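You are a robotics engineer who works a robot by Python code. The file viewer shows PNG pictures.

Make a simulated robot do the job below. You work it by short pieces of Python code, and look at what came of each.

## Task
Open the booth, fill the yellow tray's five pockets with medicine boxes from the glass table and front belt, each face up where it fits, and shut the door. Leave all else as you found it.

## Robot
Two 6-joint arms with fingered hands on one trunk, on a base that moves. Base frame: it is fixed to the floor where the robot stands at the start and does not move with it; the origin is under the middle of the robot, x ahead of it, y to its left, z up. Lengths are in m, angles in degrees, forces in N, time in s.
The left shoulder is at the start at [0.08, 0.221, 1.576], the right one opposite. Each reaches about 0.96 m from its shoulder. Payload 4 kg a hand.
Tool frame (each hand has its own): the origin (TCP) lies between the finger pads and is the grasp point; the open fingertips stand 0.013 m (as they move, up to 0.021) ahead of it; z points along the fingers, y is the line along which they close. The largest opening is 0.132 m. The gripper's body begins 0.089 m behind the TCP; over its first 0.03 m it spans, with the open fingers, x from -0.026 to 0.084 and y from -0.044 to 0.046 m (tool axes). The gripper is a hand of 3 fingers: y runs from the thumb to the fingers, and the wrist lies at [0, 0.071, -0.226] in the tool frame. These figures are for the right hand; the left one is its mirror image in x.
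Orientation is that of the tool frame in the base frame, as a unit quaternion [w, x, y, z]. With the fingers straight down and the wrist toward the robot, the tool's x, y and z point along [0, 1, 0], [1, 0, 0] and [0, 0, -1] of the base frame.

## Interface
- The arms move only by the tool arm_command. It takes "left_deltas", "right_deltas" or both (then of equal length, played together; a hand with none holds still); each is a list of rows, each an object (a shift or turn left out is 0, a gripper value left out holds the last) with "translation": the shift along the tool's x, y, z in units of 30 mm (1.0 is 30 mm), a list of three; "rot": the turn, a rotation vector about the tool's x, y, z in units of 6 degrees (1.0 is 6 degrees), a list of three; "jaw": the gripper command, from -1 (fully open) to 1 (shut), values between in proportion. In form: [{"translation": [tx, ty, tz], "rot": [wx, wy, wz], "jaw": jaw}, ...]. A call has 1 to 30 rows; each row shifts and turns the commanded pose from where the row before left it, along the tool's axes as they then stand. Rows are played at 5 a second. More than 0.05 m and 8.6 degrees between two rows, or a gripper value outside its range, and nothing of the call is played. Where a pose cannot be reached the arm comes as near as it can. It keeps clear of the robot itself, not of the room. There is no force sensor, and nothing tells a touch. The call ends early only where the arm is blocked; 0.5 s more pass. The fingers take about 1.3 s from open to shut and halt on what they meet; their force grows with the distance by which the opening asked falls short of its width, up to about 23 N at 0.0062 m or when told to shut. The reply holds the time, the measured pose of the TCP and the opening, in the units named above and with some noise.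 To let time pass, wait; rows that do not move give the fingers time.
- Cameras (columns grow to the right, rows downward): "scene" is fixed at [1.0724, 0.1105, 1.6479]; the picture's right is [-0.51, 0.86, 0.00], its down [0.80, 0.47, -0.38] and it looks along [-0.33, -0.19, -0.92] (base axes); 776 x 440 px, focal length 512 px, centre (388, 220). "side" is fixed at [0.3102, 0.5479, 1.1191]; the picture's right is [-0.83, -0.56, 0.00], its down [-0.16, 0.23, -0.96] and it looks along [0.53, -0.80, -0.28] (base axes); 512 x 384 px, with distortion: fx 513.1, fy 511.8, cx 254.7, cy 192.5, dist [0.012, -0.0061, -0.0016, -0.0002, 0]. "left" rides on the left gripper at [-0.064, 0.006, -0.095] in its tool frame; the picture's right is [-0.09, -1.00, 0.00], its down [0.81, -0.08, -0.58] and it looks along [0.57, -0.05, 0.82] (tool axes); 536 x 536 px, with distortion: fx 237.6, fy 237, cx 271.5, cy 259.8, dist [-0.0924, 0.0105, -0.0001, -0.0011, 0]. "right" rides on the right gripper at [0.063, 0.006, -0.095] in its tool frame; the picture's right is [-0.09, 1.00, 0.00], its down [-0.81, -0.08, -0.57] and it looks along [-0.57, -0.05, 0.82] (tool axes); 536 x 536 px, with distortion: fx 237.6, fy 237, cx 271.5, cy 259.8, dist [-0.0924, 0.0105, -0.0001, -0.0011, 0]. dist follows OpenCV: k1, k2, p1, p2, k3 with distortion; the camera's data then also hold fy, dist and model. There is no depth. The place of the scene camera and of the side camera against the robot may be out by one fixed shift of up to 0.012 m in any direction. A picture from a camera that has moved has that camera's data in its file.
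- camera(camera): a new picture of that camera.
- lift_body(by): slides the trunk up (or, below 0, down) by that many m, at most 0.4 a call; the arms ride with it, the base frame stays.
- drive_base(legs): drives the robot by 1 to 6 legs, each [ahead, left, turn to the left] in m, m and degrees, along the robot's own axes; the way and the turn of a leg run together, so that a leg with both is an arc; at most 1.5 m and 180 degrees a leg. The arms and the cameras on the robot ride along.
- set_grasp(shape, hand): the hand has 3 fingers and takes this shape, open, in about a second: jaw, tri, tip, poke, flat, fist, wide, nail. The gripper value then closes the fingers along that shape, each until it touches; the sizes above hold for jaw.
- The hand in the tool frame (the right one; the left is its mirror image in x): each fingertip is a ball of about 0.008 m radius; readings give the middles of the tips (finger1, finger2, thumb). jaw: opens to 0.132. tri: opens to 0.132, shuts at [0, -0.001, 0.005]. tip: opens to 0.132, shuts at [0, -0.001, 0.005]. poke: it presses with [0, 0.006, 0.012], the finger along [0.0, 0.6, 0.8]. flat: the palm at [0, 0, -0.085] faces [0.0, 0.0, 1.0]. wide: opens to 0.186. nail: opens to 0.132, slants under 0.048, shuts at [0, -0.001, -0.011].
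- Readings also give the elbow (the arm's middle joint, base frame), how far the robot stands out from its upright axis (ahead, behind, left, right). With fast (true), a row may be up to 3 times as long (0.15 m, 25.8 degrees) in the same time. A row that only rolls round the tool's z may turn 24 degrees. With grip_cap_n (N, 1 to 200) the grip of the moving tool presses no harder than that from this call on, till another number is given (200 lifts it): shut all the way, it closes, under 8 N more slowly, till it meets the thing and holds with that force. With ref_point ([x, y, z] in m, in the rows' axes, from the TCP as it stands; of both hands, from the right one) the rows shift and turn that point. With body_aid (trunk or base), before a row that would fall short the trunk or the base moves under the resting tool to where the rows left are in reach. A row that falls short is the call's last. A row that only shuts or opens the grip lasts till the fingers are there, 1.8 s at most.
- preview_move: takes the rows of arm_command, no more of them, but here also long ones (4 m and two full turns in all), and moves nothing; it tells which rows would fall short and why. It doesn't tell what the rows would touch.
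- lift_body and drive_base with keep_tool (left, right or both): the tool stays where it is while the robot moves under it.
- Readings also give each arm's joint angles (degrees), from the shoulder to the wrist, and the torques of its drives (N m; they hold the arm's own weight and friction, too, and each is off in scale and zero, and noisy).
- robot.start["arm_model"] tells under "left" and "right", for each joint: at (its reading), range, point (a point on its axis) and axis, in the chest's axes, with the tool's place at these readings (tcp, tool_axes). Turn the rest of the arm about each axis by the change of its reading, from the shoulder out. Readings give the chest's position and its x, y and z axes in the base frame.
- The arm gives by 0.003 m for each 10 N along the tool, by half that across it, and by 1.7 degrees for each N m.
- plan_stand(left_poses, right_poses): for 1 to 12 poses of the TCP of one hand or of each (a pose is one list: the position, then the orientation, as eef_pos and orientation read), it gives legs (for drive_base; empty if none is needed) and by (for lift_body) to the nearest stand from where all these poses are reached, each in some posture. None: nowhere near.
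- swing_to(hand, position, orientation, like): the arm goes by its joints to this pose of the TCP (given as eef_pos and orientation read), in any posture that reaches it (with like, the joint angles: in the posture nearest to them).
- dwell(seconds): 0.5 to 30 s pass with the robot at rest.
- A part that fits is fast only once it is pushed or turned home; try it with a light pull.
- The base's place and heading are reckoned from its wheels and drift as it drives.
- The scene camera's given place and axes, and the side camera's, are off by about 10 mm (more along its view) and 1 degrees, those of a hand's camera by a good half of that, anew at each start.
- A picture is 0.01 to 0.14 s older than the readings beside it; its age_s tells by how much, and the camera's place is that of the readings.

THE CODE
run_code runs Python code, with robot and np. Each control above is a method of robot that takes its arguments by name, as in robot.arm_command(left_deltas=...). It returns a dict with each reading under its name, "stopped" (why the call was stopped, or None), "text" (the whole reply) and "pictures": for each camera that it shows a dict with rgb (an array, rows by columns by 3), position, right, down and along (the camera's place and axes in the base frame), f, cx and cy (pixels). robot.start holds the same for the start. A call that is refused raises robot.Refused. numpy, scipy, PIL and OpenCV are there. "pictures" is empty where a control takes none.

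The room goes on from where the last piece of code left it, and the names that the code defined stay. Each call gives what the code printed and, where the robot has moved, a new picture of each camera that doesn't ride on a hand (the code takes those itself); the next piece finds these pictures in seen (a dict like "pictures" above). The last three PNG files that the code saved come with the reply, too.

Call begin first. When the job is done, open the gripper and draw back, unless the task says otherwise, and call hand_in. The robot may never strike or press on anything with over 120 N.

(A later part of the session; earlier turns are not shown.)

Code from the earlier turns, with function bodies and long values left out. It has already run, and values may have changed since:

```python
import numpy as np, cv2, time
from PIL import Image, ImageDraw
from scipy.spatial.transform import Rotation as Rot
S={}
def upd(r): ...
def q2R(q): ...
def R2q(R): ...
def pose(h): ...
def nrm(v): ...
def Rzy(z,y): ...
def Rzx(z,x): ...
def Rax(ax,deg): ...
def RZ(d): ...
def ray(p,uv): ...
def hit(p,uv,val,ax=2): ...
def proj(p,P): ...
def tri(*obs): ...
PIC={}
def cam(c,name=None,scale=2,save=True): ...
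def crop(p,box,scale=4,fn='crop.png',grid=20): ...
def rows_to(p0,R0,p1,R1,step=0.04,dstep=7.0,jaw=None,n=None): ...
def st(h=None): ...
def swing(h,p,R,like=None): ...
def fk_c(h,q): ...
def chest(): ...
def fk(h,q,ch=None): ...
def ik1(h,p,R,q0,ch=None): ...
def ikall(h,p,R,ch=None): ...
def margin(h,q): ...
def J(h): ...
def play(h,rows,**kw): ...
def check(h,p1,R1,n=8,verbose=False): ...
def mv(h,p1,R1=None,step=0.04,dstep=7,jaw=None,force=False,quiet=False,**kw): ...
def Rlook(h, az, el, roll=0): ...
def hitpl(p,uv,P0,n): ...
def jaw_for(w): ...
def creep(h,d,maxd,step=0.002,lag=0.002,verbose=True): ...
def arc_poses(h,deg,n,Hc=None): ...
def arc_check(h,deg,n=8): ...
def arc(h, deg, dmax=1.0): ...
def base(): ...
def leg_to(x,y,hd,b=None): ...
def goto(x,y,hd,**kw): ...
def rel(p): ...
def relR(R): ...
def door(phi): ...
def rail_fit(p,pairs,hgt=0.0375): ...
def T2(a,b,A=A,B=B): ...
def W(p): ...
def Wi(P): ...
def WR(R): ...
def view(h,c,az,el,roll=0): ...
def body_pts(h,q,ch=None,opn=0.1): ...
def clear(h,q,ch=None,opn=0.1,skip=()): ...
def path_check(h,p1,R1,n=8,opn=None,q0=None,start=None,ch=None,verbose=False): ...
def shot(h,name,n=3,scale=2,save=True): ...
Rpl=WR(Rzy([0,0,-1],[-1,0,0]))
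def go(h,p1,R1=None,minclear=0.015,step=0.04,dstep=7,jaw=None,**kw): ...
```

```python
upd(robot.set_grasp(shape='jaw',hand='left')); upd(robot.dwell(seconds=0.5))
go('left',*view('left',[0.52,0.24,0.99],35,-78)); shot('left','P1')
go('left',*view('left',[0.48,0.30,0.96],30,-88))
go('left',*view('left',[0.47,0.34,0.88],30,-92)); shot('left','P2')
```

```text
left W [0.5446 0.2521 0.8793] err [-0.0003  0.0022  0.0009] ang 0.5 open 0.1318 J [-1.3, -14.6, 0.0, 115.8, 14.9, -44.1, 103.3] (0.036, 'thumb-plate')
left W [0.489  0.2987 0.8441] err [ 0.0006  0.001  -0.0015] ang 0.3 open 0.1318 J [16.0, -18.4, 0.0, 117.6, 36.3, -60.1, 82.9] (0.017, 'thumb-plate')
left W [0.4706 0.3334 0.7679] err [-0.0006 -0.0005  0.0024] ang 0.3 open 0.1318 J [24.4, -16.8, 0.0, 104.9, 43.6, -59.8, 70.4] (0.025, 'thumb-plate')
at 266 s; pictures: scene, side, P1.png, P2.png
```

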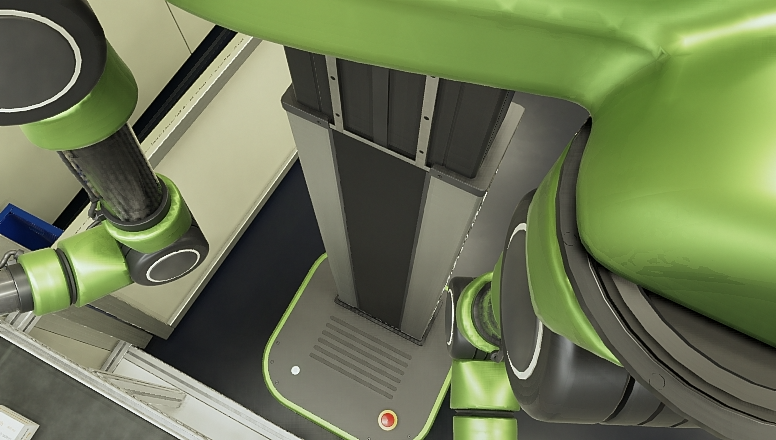

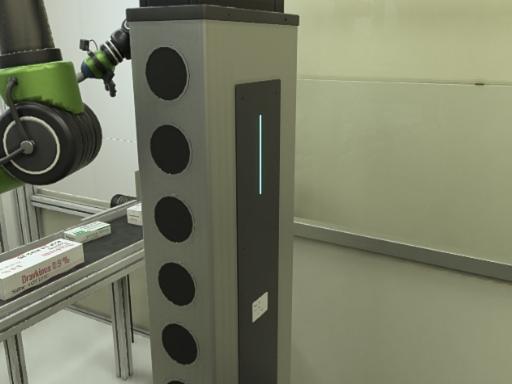

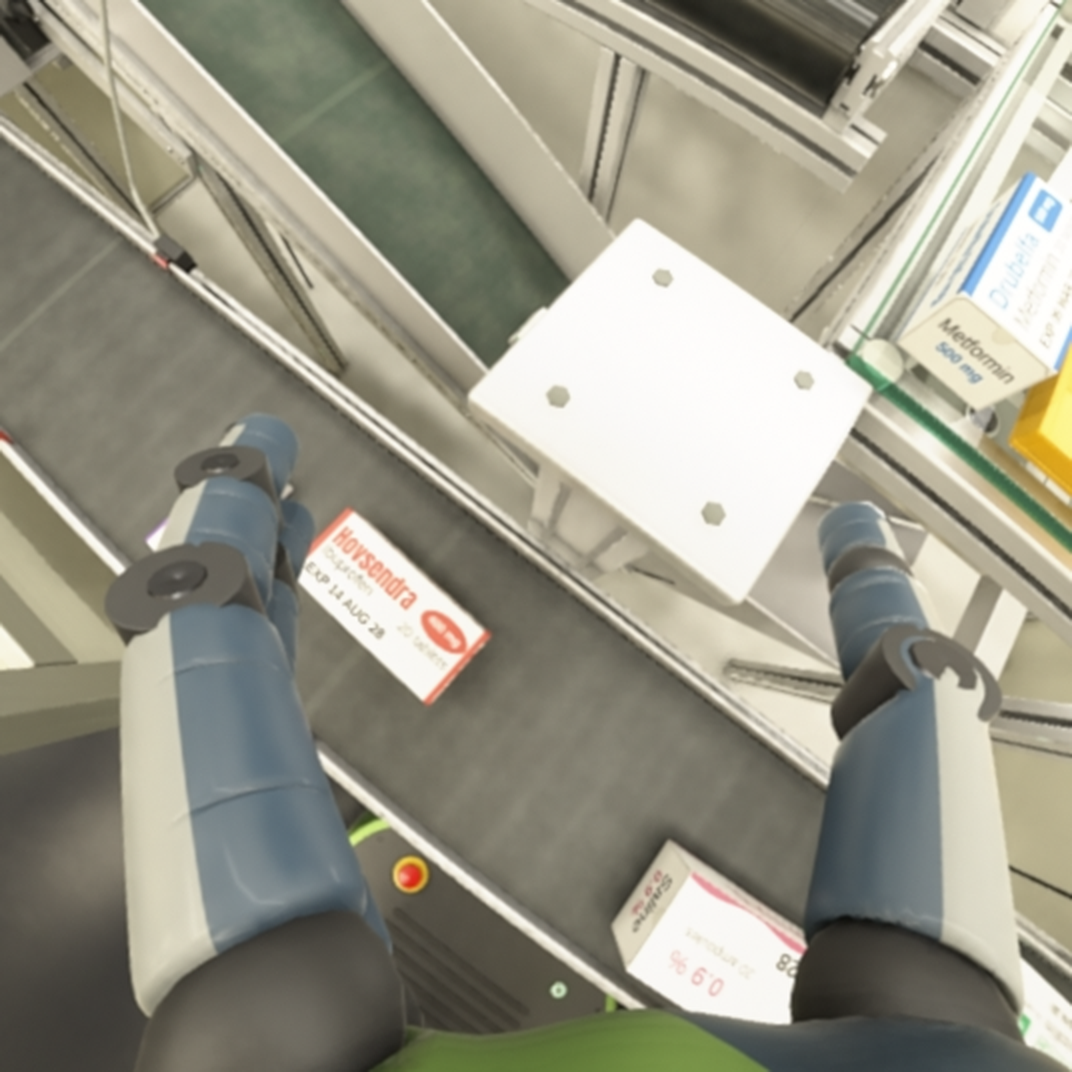

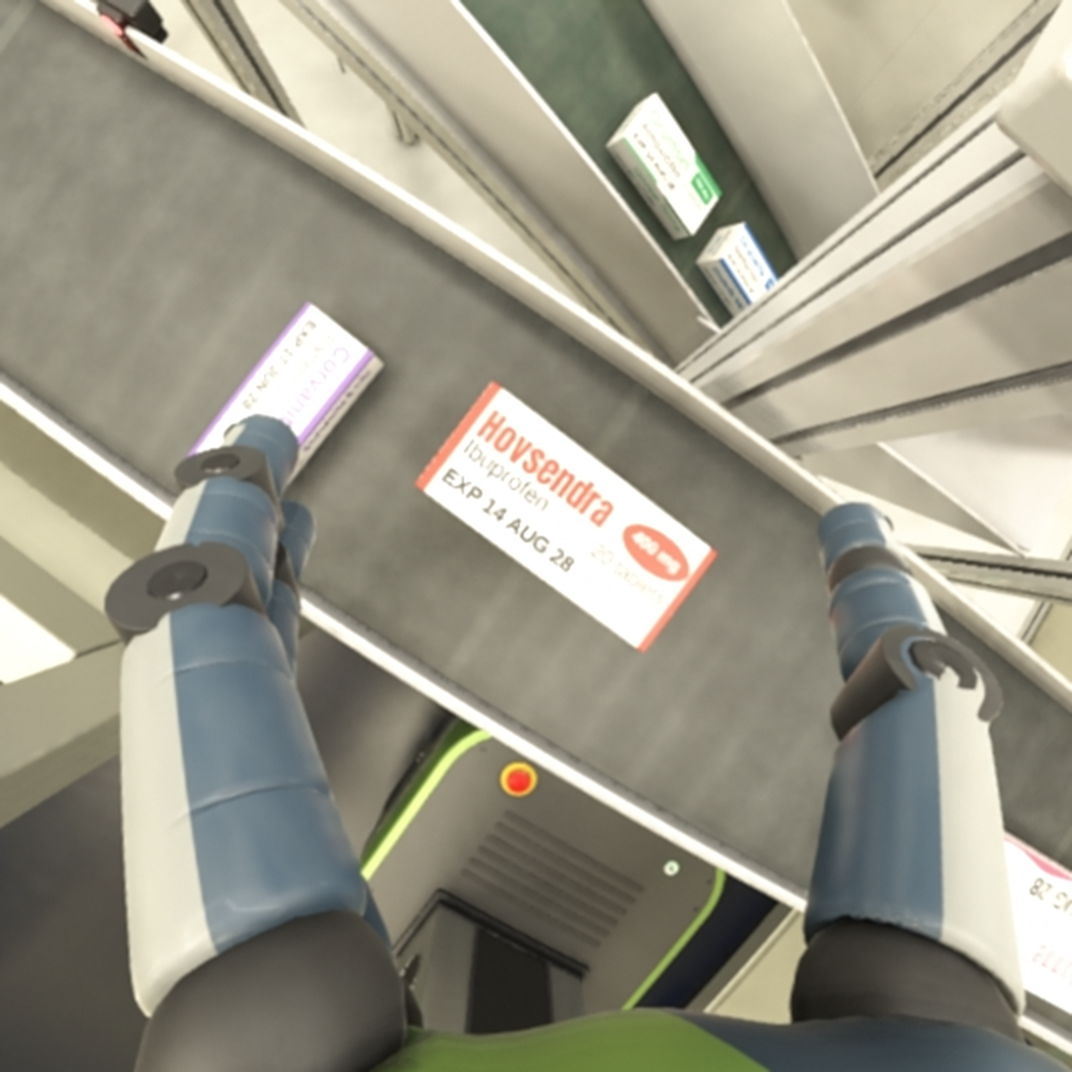

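```python
go('left',*view('left',[0.46,0.33,0.96],30,-90))
go('left',*view('left',[0.50,0.25,1.08],20,-80))
OB={}
def add(name,**pts):
    for k,v in pts.items(): OB.setdefault(k,{})[name]=(v[0]/2-.25,v[1]/2-.25)
add('T1',oBL=(163,369),oBR=(751,306),oFR=(798,591),p1BL=(166,415),p1BR=(247,406),p1FR=(238,567),p1FL=(149,572),p2BL=(270,361),p2BR=(379,349),p2FR=(378,607),p2FL=(257,614),
 p3BL=(401,370),p3BR=(490,362),p3FR=(499,569),p3FL=(399,576),p4BL=(512,354),p4BR=(625,344),p4FR=(648,564),p4FL=(523,572),p5BL=(649,355),p5BR=(749,349),p5FR=(782,538),p5FL=(670,547),
 bBL=(34,447),bBR=(104,443),bFL=(7,624))
add('T2',oBL=(443,362),oBR=(1055,322),oFL=(452,657),p1BL=(455,415),p1BR=(561,406),p1FR=(573,582),p1FL=(461,591),p2BL=(579,357),p2BR=(704,348),p2FR=(742,625),p2FL=(602,636),
 p3BL=(732,373),p3BR=(825,367),p3FR=(864,582),p3FL=(762,590),p4BL=(846,360),p4BR=(950,356),p4FL=(888,585),p5BL=(976,368),p5BR=(1058,365),
 bBL=(305,448),bBR=(404,443),bFL=(296,655),bFR=(401,654),plBRs=(300,731),plBLs=(179,731),plFRs=(305,875))
add('T3',oBL=(348,294),oBR=(848,449),oFR=(768,738),oFL=(193,448),p1BL=(329,323),p1BR=(381,340),p1FR=(289,442),p1FL=(230,414),p2BL=(419,320),p2BR=(504,346),p2FR=(363,528),p2FL=(276,483),
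 p3BL=(507,366),p3BR=(583,391),p3FR=(482,551),p3FL=(400,513),p4BL=(606,393),p4BR=(708,429),p4FR=(621,621),p4FL=(503,565),p5BL=(727,447),p5BR=(828,484),p5FR=(773,671),p5FL=(655,620),
 bBL=(223,294),bBR=(268,309),bFL=(115,389),bFR=(157,414),plBRs=(97,465),plBLs=(49,433),plFRs=(14,554))
add('G1',gBL=(329,486),gBR=(540,488),gFR=(538,599),gFL=(324,592),sBL=(718,545),sBR=(899,524),sFR=(914,634),sFL=(735,658),sBLb=(695,548))
add('G2',gBL=(404,564),gBR=(594,476),gFR=(647,553),gFL=(441,657),gFLb=(456,669),sBL=(760,427),sBR=(862,359),sFR=(935,412),sFL=(831,494),sBLb=(739,474),sFLb=(802,533))
add('G3',gBL=(372,578),gBR=(568,492),gFR=(617,576),gFL=(403,676),gFLb=(420,685),sBL=(741,448),sBR=(854,378),sFR=(927,437),sFL=(811,522),sBLb=(722,494),sFLb=(782,558))
add('P1',rBL=(349,508),rBR=(491,632),rFR=(428,704),plBLs=(663,277),plBRs=(804,380),plFRs=(713,513),plFLs=(557,396),bBL=(1028,172),bFL=(960,291),bFLb=(899,342),bFR=(1058,372))
add('P2',rBL=(492,381),rBR=(718,552),rFR=(642,652),rFL=(416,485),vBL=(307,302),vBR=(374,354),vBRb=(383,366))
add('B1',rBL=(413,624),rBR=(533,636),rFR=(529,693),rFL=(404,681),vBL=(325,632),vBR=(362,637),vFL=(305,727),vFR=(343,731),plBLs=(514,438),plBRs=(596,444),plFRs=(595,524),plFLs=(508,519),oBL=(688,274),oFL=(695,405),bBL=(635,292),bBR=(683,297))
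X={}
for k,o in OB.items():
    if len(o)>1:
        P,e=tri(*[(PIC[n],uv) for n,uv in o.items()]); X[k]=Wi(P); print(k,X[k],e)
```

```text
left W [0.4661 0.3256 0.8447] err [ 0.0013 -0.0001 -0.0008] ang 0.3 open 0.1318 J [23.6, -19.3, 0.0, 119.0, 40.0, -66.5, 78.4] (0.044, 'thumb-plate')
left W [0.5226 0.2527 0.9678] err [-0.0002  0.0008  0.0002] ang 0.3 open 0.1318 J [9.3, -13.7, 0.0, 131.5, 34.0, -71.2, 86.6] (0.046, 'thumb-plate')
oBL [0.8491 0.1277 0.8446] [0.003, 0.0017, 0.0035, 0.0014]
oBR [ 0.8456 -0.2054  0.8483] [0.0019, 0.0008, 0.0014]
oFR [ 0.6992 -0.207   0.8426] [0.0016, 0.0016]
p1BL [0.8218 0.1255 0.8398] [0.0037, 0.0016, 0.0035]
p1BR [0.8177 0.0697 0.8453] [0.0025, 0.0008, 0.002]
p1FR [0.7293 0.0708 0.8443] [0.0022, 0.0009, 0.0021]
p1FL [0.7294 0.1246 0.8448] [0.0024, 0.0014, 0.0025]
p2BL [0.8442 0.0583 0.8441] [0.0026, 0.0006, 0.002]
p2BR [ 0.8433 -0.0065  0.8441] [0.003, 0.0007, 0.0024]
p2FR [ 0.7041 -0.0058  0.845 ] [0.0024, 0.0017, 0.0023]
p2FL [0.7042 0.0592 0.8438] [0.0025, 0.0019, 0.0028]
p3BL [ 0.8279 -0.0186  0.8454] [0.0022, 0.0008, 0.0017]
p3BR [ 0.8273 -0.0672  0.8455] [0.0026, 0.0008, 0.0021]
p3FR [ 0.7187 -0.0665  0.8459] [0.0025, 0.0017, 0.0025]
p3FL [ 0.719  -0.0173  0.8446] [0.003, 0.0015, 0.0029]
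p4BL [ 0.8307 -0.0792  0.8456] [0.0028, 0.0009, 0.0023]
p4BR [ 0.8298 -0.1377  0.8458] [0.0024, 0.0009, 0.0017]
p4FR [ 0.7183 -0.1373  0.8383] [0.0017, 0.0017]
p4FL [ 0.7165 -0.0783  0.8457] [0.0029, 0.0021, 0.0031]
p5BL [ 0.8217 -0.1495  0.8471] [0.0029, 0.001, 0.002]
p5BR [ 0.8213 -0.2005  0.847 ] [0.002, 0.0008, 0.0013]
p5FR [ 0.7244 -0.2013  0.8447] [0.0008, 0.0008]
p5FL [ 0.7264 -0.1501  0.8336] [0.002, 0.002]
bBL [0.7987 0.1872 0.8678] [0.002, 0.004, 0.0025, 0.0023, 0.0014]
bBR [0.7986 0.1421 0.8656] [0.0011, 0.0018, 0.0023, 0.0015]
bFL [0.7045 0.1903 0.8689] [0.0014, 0.0035, 0.0037, 0.0021]
oFL [0.6999 0.1276 0.8453] [0.0035, 0.0027, 0.0018]
bFR [0.7036 0.1433 0.8672] [0.0034, 0.0036, 0.002]
plBRs [0.6628 0.2115 0.8305] [0.0042, 0.0033, 0.0024, 0.0006]
plBLs [0.6628 0.2827 0.8304] [0.0045, 0.0028, 0.0032, 0.0015]
plFRs [0.5909 0.2108 0.8315] [0.0045, 0.0037, 0.0028, 0.0013]
gBL [ 0.548  -0.2318  0.6371] [0.0008, 0.0001, 0.0007]
gBR [ 0.538  -0.3461  0.6334] [0.0017, 0.0004, 0.0017]
gFR [ 0.4812 -0.3401  0.6383] [0.0031, 0.0013, 0.0018]
gFL [ 0.4914 -0.2282  0.6417] [0.0018, 0.001, 0.0008]
sBL [ 0.5008 -0.4294  0.6552] [0.002, 0.0009, 0.0012]
sBR [ 0.5039 -0.5207  0.653 ] [0.0026, 0.0015, 0.0014]
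sFR [ 0.4518 -0.5184  0.6571] [0.0037, 0.002, 0.0017]
sFL [ 0.4493 -0.4307  0.6545] [0.0049, 0.0025, 0.0024]
sBLb [ 0.5001 -0.4305  0.6087] [0.0019, 0.0008, 0.0011]
gFLb [ 0.4905 -0.228   0.6192] [0.0005, 0.0005]
sFLb [ 0.449  -0.427   0.6158] [0.0004, 0.0004]
rBL [0.5066 0.3821 0.657 ] [0.0017, 0.0026, 0.0039]
rBR [0.5025 0.2473 0.6611] [0.0027, 0.0011, 0.0038]
rFR [0.4402 0.2483 0.6553] [0.0016, 0.0026, 0.0041]
plFLs [0.5917 0.2815 0.8269] [0.0027, 0.0027]
rFL [ 0.3249  0.6536 -0.6698] [0.0015, 0.0015]
vBL [0.4898 0.487  0.6404] [0.0029, 0.0029]
vBR [0.4871 0.4421 0.6431] [0.0029, 0.0029]
at 268 s; pictures: scene, side
```

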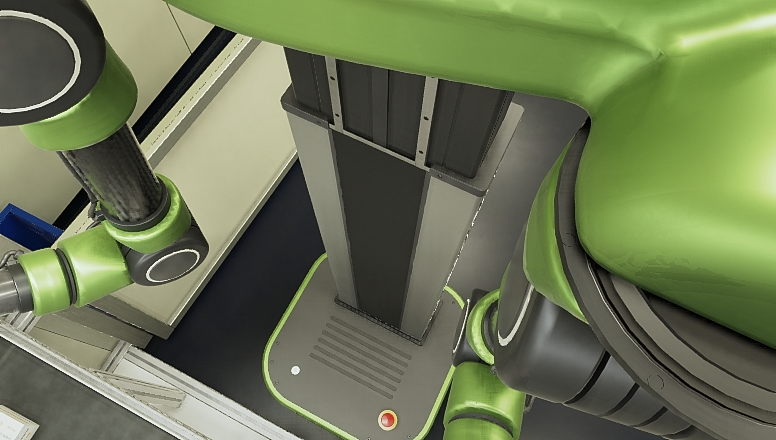

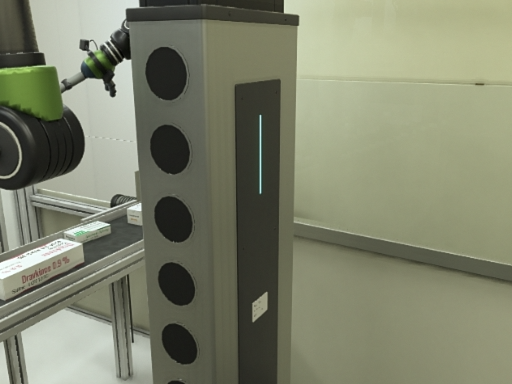

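```python
PK={1:(0.774,0.097),2:(0.774,0.026),3:(0.774,-0.043),4:(0.774,-0.108),5:(0.774,-0.175)}
def chz(z): c,C=chest(); c=c.copy(); c[2]=z; return c,C
for h,ks in [('left',(1,2,3,5)),('right',(1,3,4,5))]:
  for k in ks:
    for zc in (1.25,):
        sols=ikall(h,W([*PK[k],0.86]),Rpl,chz(zc))
        print(h,k,zc,[(q.round(0).tolist(),clear(h,q,chz(zc))) for q in sols])
```

```text
left 1 1.25 [([-11.0, 46.0, 0.0, 61.0, -8.0, -68.0, -168.0], (0.018, 'thumb-table'))]
left 2 1.25 [([-17.0, 50.0, 0.0, 54.0, -12.0, -66.0, -161.0], (0.018, 'thumb-table'))]
left 3 1.25 [([-23.0, 56.0, 0.0, 42.0, -17.0, -62.0, -154.0], (0.018, 'thumb-table')), ([-23.0, 56.0, 0.0, 42.0, 163.0, 62.0, 26.0], (0.018, 'thumb-table'))]
left 5 1.25 []
right 1 1.25 [([-27.0, 66.0, 0.0, 22.0, -21.0, -53.0, -146.0], (0.018, 'thumb-table')), ([-27.0, 76.0, 0.0, 2.0, 155.0, 44.0, 40.0], (0.018, 'thumb-table')), ([-27.0, 66.0, 0.0, 22.0, 159.0, 53.0, 34.0], (0.018, 'thumb-table'))]
right 3 1.25 [([-16.0, 49.0, 0.0, 56.0, -11.0, -67.0, -163.0], (0.018, 'thumb-table'))]
right 4 1.25 [([-10.0, 46.0, 0.0, 62.0, -7.0, -68.0, -170.0], (0.018, 'thumb-table'))]
right 5 1.25 []
at 268 s; pictures: none, as the robot has not moved
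```

```python
def draw(p,polys=(),pts=(),box=(0,0,536,536),scale=2,fn='o.png',circles=(),grid=0):
    im=Image.fromarray(p['rgb']).crop(box); im=im.resize((int(im.width*scale),int(im.height*scale)),Image.BICUBIC); d=ImageDraw.Draw(im)
    def T(uv): return [((a-box[0]+.5)*scale,(b-box[1]+.5)*scale) for a,b in uv]
    for poly,col in polys:
        poly=np.array(poly)
        for a,b in zip(poly[:-1],poly[1:]):
            d.line(T(proj(p,[a+(b-a)*s for s in np.linspace(0,1,8)])),fill=col,width=1)
    for P,col in pts:
        (x,y),=T(proj(p,P)); d.line([(x-5,y),(x+5,y)],fill=col); d.line([(x,y-5),(x,y+5)],fill=col)
    for P,r,col in circles:
        v=nrm(P-p['position']); a=nrm(np.cross(v,[0.3,0.5,0.8])); b=np.cross(v,a)
        d.line(T(proj(p,[P+r*(np.cos(t)*a+np.sin(t)*b) for t in np.linspace(0,2*np.pi,30)])),fill=col)
    if grid:
        for x in range((box[0]//grid+1)*grid,box[2],grid):
            X=(x-box[0]+.5)*scale; d.line([(X,0),(X,8)],fill=(255,0,0)); d.text((X+2,8),str(x),fill=(255,0,0))
        for y in range((box[1]//grid+1)*grid,box[3],grid):
            Y=(y-box[1]+.5)*scale; d.line([(0,Y),(8,Y)],fill=(255,0,0)); d.text((10,Y-5),str(y),fill=(255,0,0))
    im.save(fn)
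for nm in ['P2','T1']:
    p=PIC[nm]; print(p['tips'])
    draw(p,circles=[(p['tcp']+p['R']@t,0.008,(255,0,0)) for t in p['tips']],box=(0,180,536,360),scale=2.5,fn=nm+'o.png')
for nm,p in PIC.items():
    if 'tcp' in p: print(nm,p['R'].T@(p['position']-p['tcp']),p['R'].T@p['along'],p['R'].T@p['right'])
```

```text
[[-0.0121  0.0738  0.0046]
 [ 0.012   0.0741  0.0048]
 [ 0.0003 -0.0747  0.0038]]
[[ 0.0119  0.1027 -0.0128]
 [-0.0124  0.1014 -0.0131]
 [ 0.     -0.102  -0.0136]]
T1 [ 0.0639  0.0059 -0.0956] [-0.5723 -0.0529  0.8183] [-0.0929  0.9957 -0.0007]
B1 [-0.0638  0.0071 -0.095 ] [ 0.5721 -0.0501  0.8187] [-0.0924 -0.9957  0.0036]
T2 [ 0.0648  0.0065 -0.0959] [-0.5719 -0.0531  0.8186] [-0.095   0.9955 -0.0018]
T3 [ 0.065   0.0057 -0.0952] [-0.5737 -0.0532  0.8174] [-0.09    0.9959  0.0016]
G1 [ 0.0629  0.0055 -0.0963] [-0.5743 -0.0547  0.8169] [-0.0925  0.9957  0.0015]
G2 [ 0.0637  0.005  -0.0964] [-0.5724 -0.0535  0.8183] [-0.0925  0.9958  0.0003]
G3 [ 0.0643  0.0063 -0.095 ] [-0.573  -0.0523  0.8178] [-0.0926  0.9957 -0.0012]
P1 [-0.0629  0.0055 -0.0949] [ 0.5717 -0.0541  0.8188] [-0.0929 -0.9956 -0.001 ]
P2 [-0.0629  0.0044 -0.0941] [ 0.5716 -0.0542  0.8187] [-0.0917 -0.9958 -0.002 ]
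at 268 s; pictures: P2o.png, T1o.png
```

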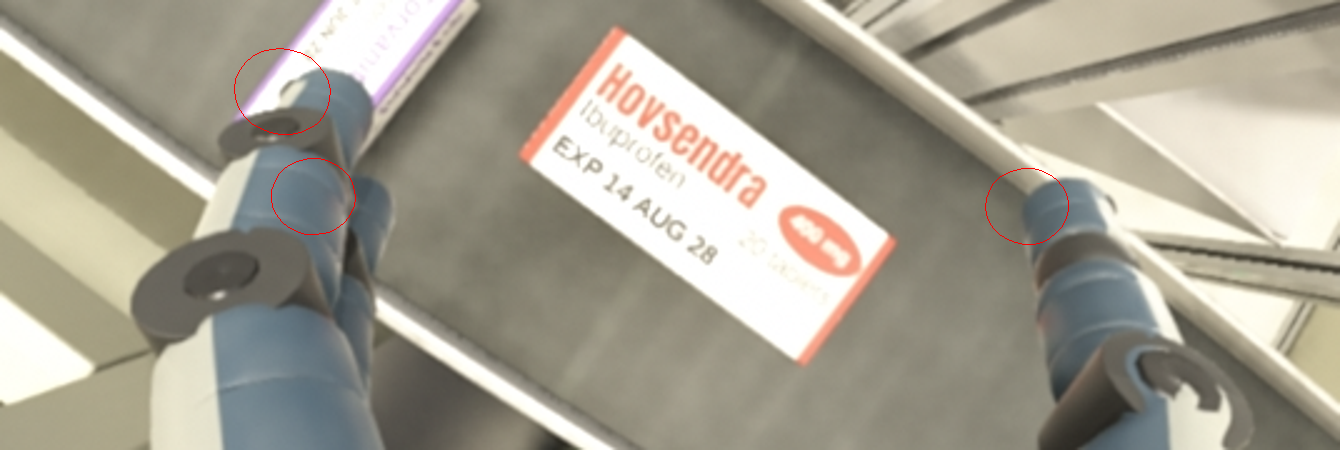

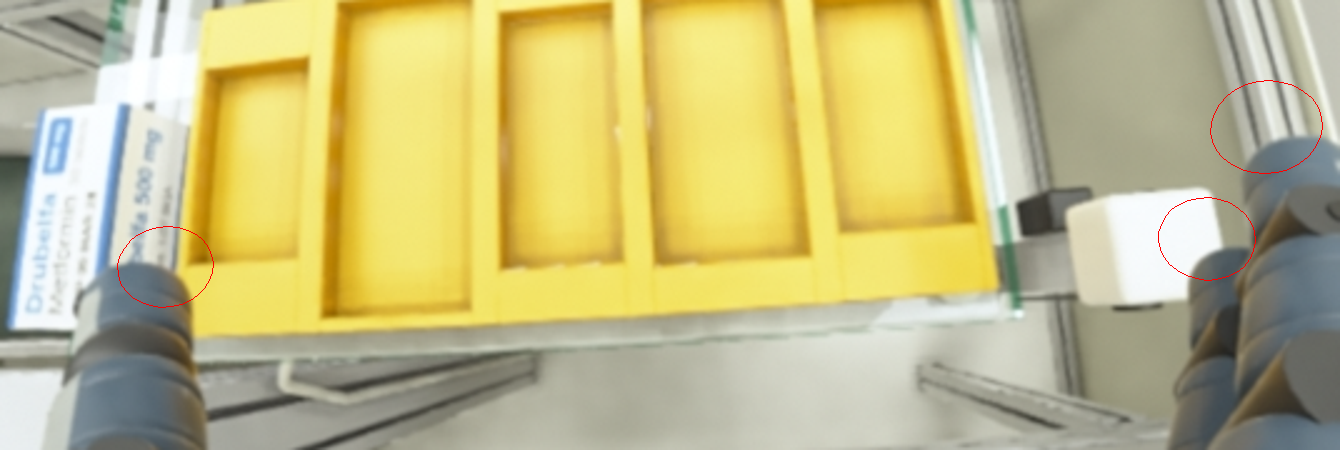

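```python
def jpath(h,q1,q0=None,n=None):
    q0=J(h) if q0 is None else q0; q1=np.array(q1,float)
    if n is None:
        n=2
        while True:
            P=[fk(h,q0+(q1-q0)*s)[:2] for s in np.linspace(0,1,n+1)]
            if all(np.linalg.norm(b[0]-a[0])<0.042 and np.degrees(Rot.from_matrix(a[1].T@b[1]).magnitude())<7.5 for a,b in zip(P[:-1],P[1:])): break
            n+=2
    return [q0+(q1-q0)*s for s in np.linspace(0,1,n+1)]
def jinfo(h,q1,q0=None):
    Q=jpath(h,q1,q0); P=np.array([Wi(fk(h,q)[0]) for q in Q])
    return dict(n=len(Q),clear=min(clear(h,q,opn=S[h+'_opening']) for q in Q),lo=P.min(0),hi=P.max(0))
def jgo(h,q1,minclear=0.02):
    Q=jpath(h,q1); cl=min(clear(h,q,opn=S[h+'_opening']) for q in Q)
    if cl[0]<minclear: raise RuntimeError(str(cl))
    P=[fk(h,q)[:2] for q in Q]; P[0]=pose(h); rows=[]
    for a,b in zip(P[:-1],P[1:]): rows+=rows_to(a[0],a[1],b[0],b[1],n=1)
    for i in range(0,len(rows),30):
        pv=robot.preview_move(**{h+'_deltas':rows[i:i+30]})['text']
        if 'short' in pv: raise RuntimeError(pv)
        r=play(h,rows[i:i+30])
        if r['stopped']: raise RuntimeError(r['text'])
    print(h,'W',Wi(pose(h)[0]),'J',J(h),'dq',np.abs(J(h)-q1).max().round(1),cl)
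def shot(h,name,n=3,scale=2,save=True):
    ps_=[];Rs=[];tp=[];ims=[]
    for i in range(n):
        upd(robot.dwell(seconds=0.5)); p,R=pose(h); ps_.append(p);Rs.append(R);tp.append(S[h+'_fingertips'])
        ims.append(robot.camera(camera=h)['pictures'][h])
    p=dict(ims[-1]); p['rgb']=np.mean([i['rgb'].astype(float) for i in ims],0).round().astype(np.uint8)
    p['position']=np.mean([i['position'] for i in ims],0)
    for k in ('right','down','along'): p[k]=nrm(np.mean([i[k] for i in ims],0))
    p['tcp']=np.mean(ps_,0); p['R']=Rot.from_matrix(Rs).mean().as_matrix(); p['tips']=np.mean(tp,0); p['hand']=h; p['J']=J(h)
    PIC[name]=p
    if save: Image.fromarray(p['rgb']).resize((int(536*scale),int(536*scale)),Image.LANCZOS).save(name+'.png')
    return p
upd(robot.set_grasp(shape='jaw',hand='right'))
go('left',*view('left',[0.70,0.10,1.09],0,-80)); shot('left','U1')
go('left',*view('left',[0.66,0.10,1.06],-30,-65)); shot('left','U2')
go('left',*view('left',[0.72,-0.03,1.07],15,-85)); shot('left','U3')
```

```text
left W [0.7225 0.0944 0.9765] err [ 0.0005  0.0004 -0.0011] ang 0.3 open 0.1318 J [-6.6, 18.3, 0.0, 96.0, 37.5, -70.2, 81.3] (0.115, 'upper-roof')
left W [0.7001 0.0707 0.9587] err [-0.0005  0.001   0.0016] ang 0.4 open 0.1318 J [1.0, 15.8, 0.0, 88.2, 64.5, -81.5, 38.8] (0.107, 'fing-table')
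left W [ 0.7329 -0.034   0.9552] err [-0.0001 -0.0013 -0.0009] ang 0.4 open 0.1318 J [-24.3, 26.7, 0.0, 81.7, 12.9, -55.9, 112.3] (0.105, 'fing-table')
at 279 s; pictures: scene, side, U1.png, U2.png, U3.png
```

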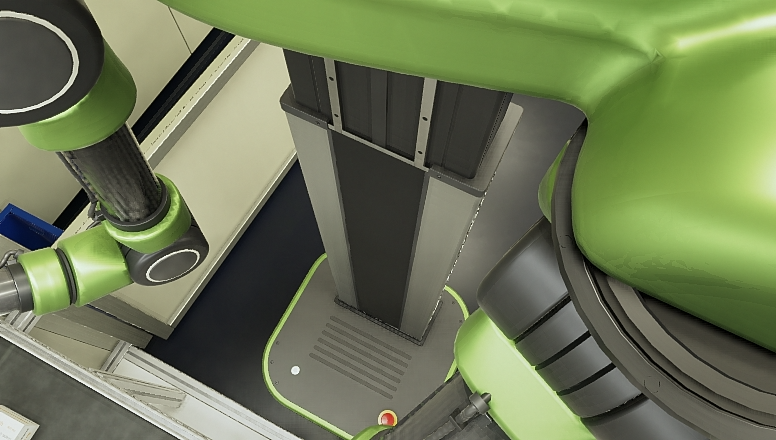

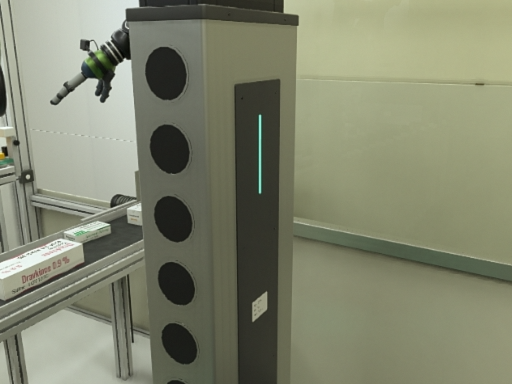

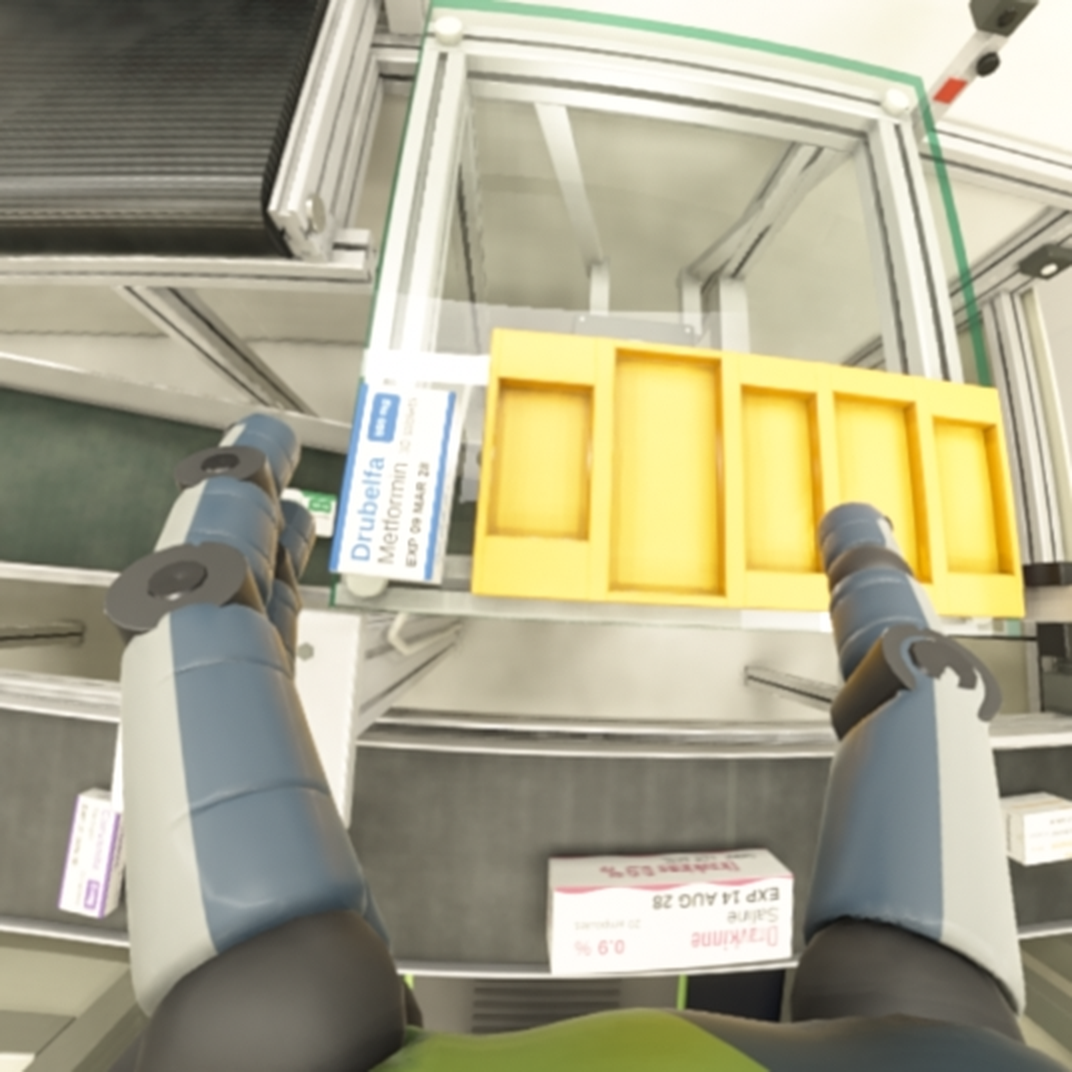

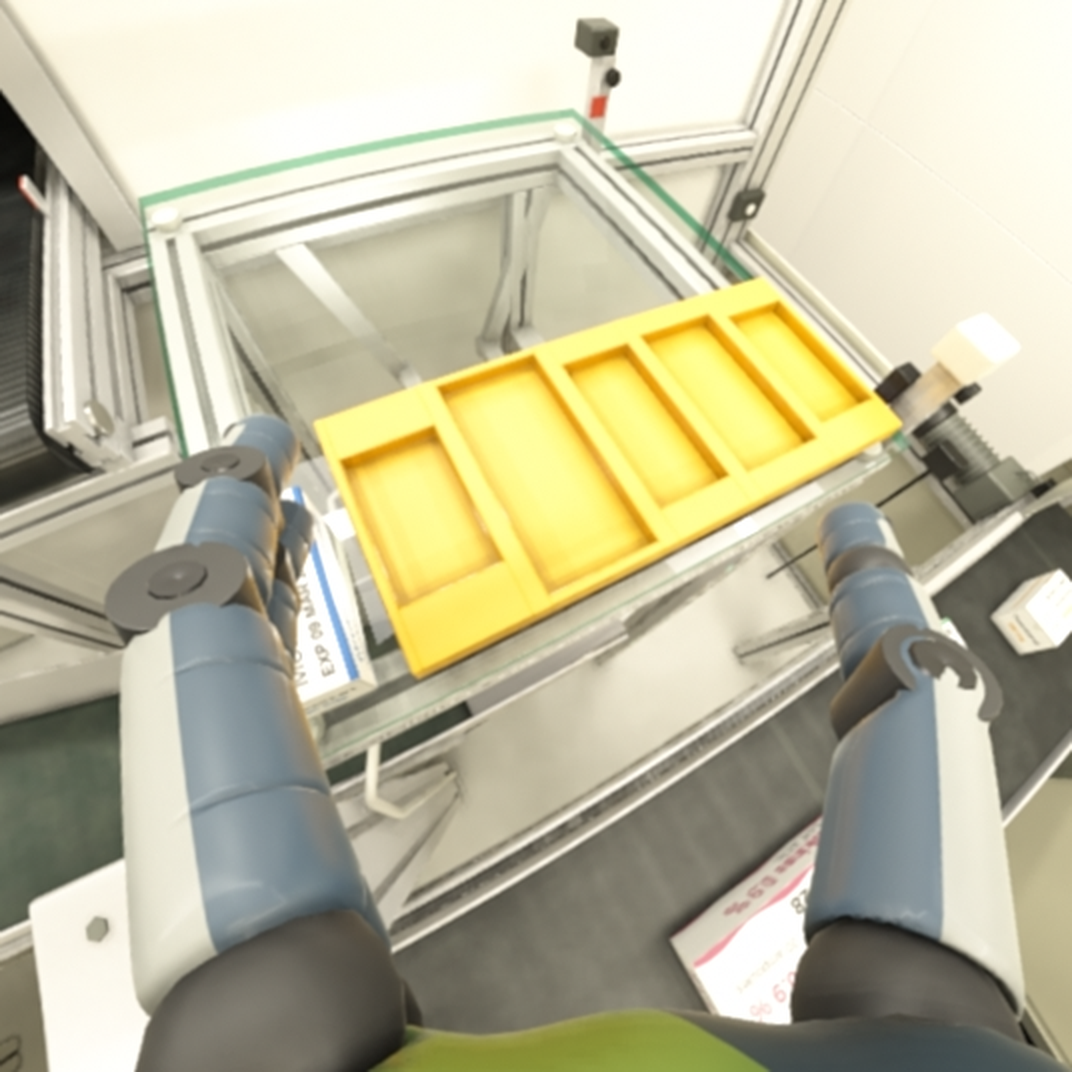

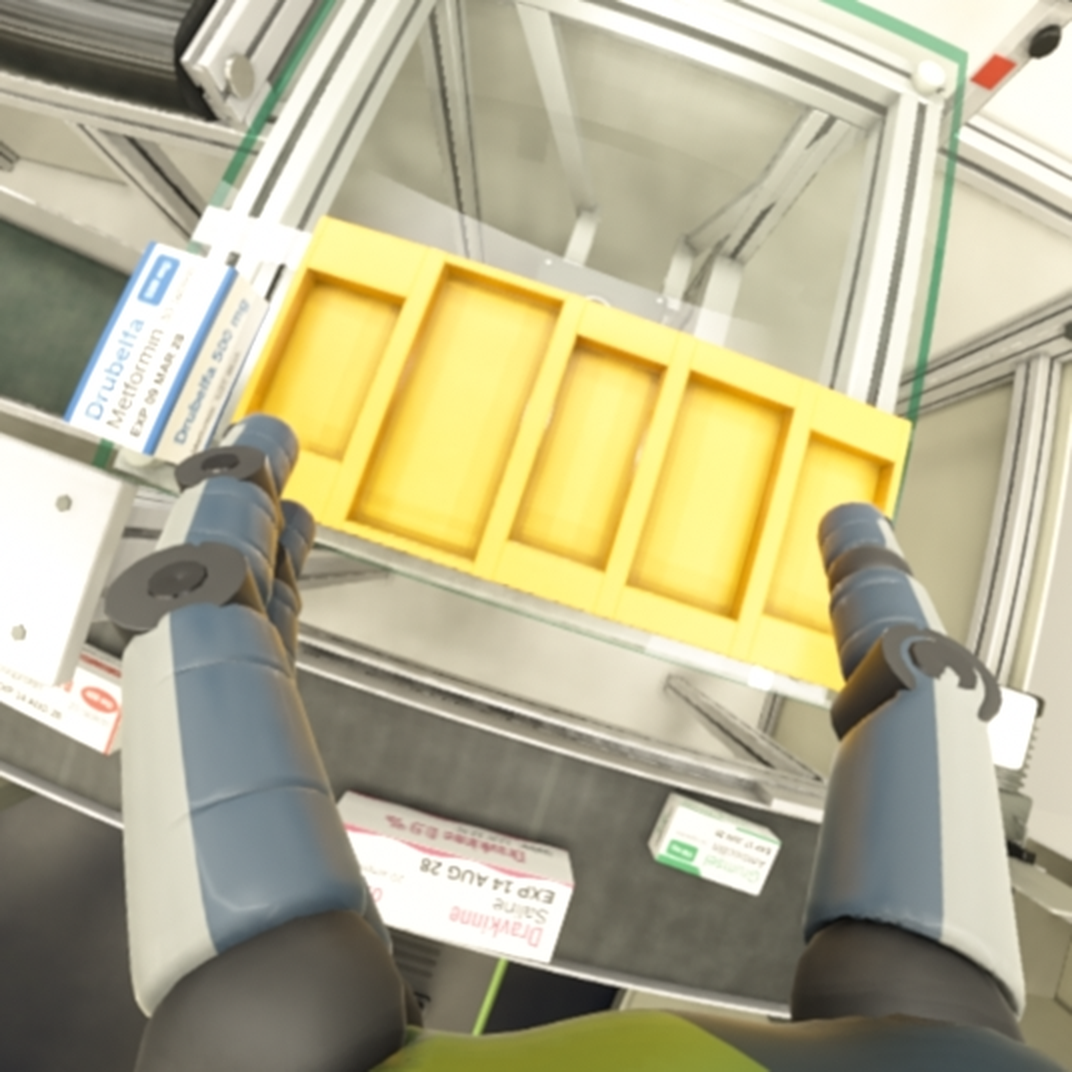

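```python
go('left',*view('left',[0.68,0.10,1.16],0,-80))
print(ik1('right',*pose('right'),J('right'),chz(1.226)),ik1('left',*pose('left'),J('left'),chz(1.226)))
```

```text
left W [0.7019 0.0941 1.0479] err [-0.      0.0001  0.0003] ang 0.4 open 0.1318 J [-6.8, 19.6, 0.0, 106.8, 35.8, -79.7, 88.7] (0.114, 'upper-roof')
(array([  29.7058,   15.4328,    0.    ,  132.7426,   63.2753, -112.3641,   88.4456]), 9.859779375842904e-10) (array([ -6.6709,  34.9209,   0.    , 111.9852,  35.5573, -96.5313, 100.6256]), 5.3982371512305404e-09)
at 281 s; pictures: scene, side
```

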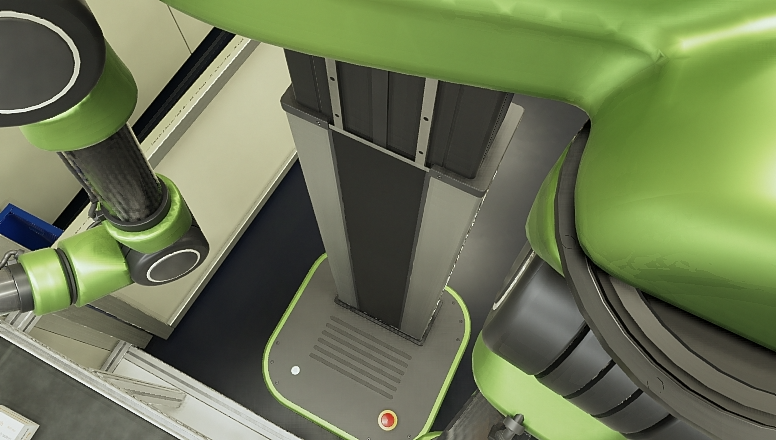

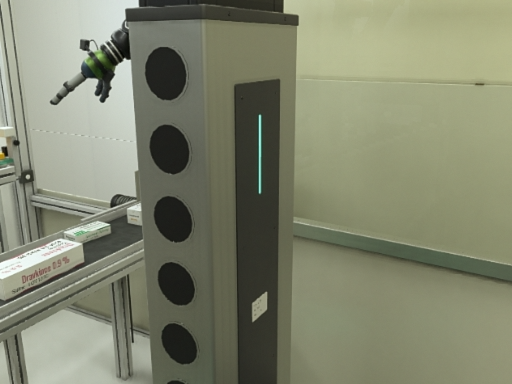

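```python
upd(robot.lift_body(by=-0.1,keep_tool='both')); st()
qL,e=ik1('left',W([0.76,0.03,0.98]),Rpl,[-17,50,0,54,-12,-66,-161]); print(qL,e)
print(jinfo('left',qL))
```

```text
left [1.6044, 0.1921, 1.0478] [0.384, -0.057, 0.921, 0.022] open 0.1318 J [-6.8, 28.8, 0.0, 112.0, 35.0, -91.4, 97.1] elb [1.1896, 0.2416, 0.9682]
right [1.4957, -0.2423, 0.9881] [-0.022, 0.922, 0.056, 0.383] open 0.1314 J [30.0, 8.6, 0.0, 130.9, 60.6, -108.3, 79.9] elb [1.1105, -0.2289, 0.9135]
t 282.8 base [0.9185, 0.0133, 7.0] chest [0.9231, 0.0138, 1.2782] out [0.724, 0.29, 0.3, 0.454] stopped None
[ -17.2962   51.9262    0.       66.3526  -11.2747  -79.7973 -164.44  ] 9.185450126245436e-10
{'n': 39, 'clear': (0.138, 'fing-table'), 'lo': array([ 0.6975, -0.0595,  0.98  ]), 'hi': array([0.8042, 0.0953, 1.125 ])}
at 283 s; pictures: scene, side
```

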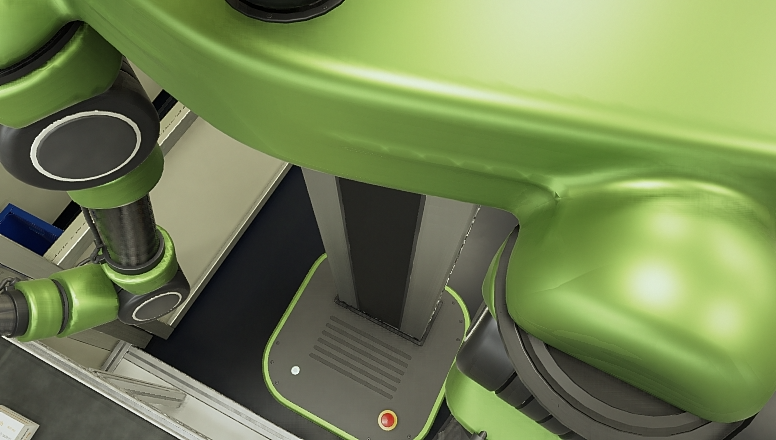

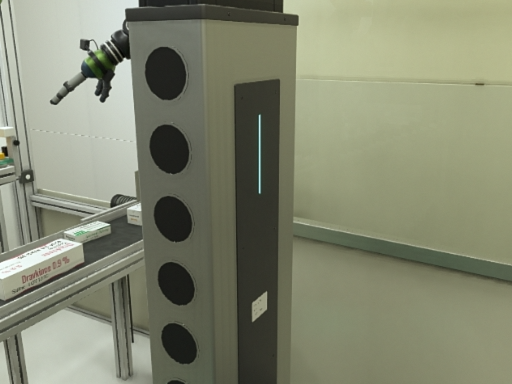

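```python
jgo('left',qL); shot('left','U4')
go('left',W([0.77,0.03,0.895]),Rpl); shot('left','U5')
go('left',W([0.75,0.12,0.96]),RZ(20)@Rpl); shot('left','U6')
```

```text
left W [0.7588 0.0298 0.9805] J [ -17.4   51.3    0.    68.   -11.3  -81.1 -164.5] dq 1.6 (0.138, 'fing-table')
left W [0.7736 0.0304 0.8952] err [0.0035 0.0008 0.0002] ang 0.4 open 0.1318 J [-17.1, 48.2, 0.0, 59.2, -11.8, -68.5, -162.6] (0.053, 'thumb-table')
left W [0.7462 0.1182 0.9588] err [-0.0036 -0.0022 -0.0012] ang 0.6 open 0.1318 J [-11.8, 45.4, 0.0, 75.7, -19.9, -85.4, -152.6] (0.061, 'fing-table')
at 299 s; pictures: scene, side, U4.png, U5.png, U6.png
```

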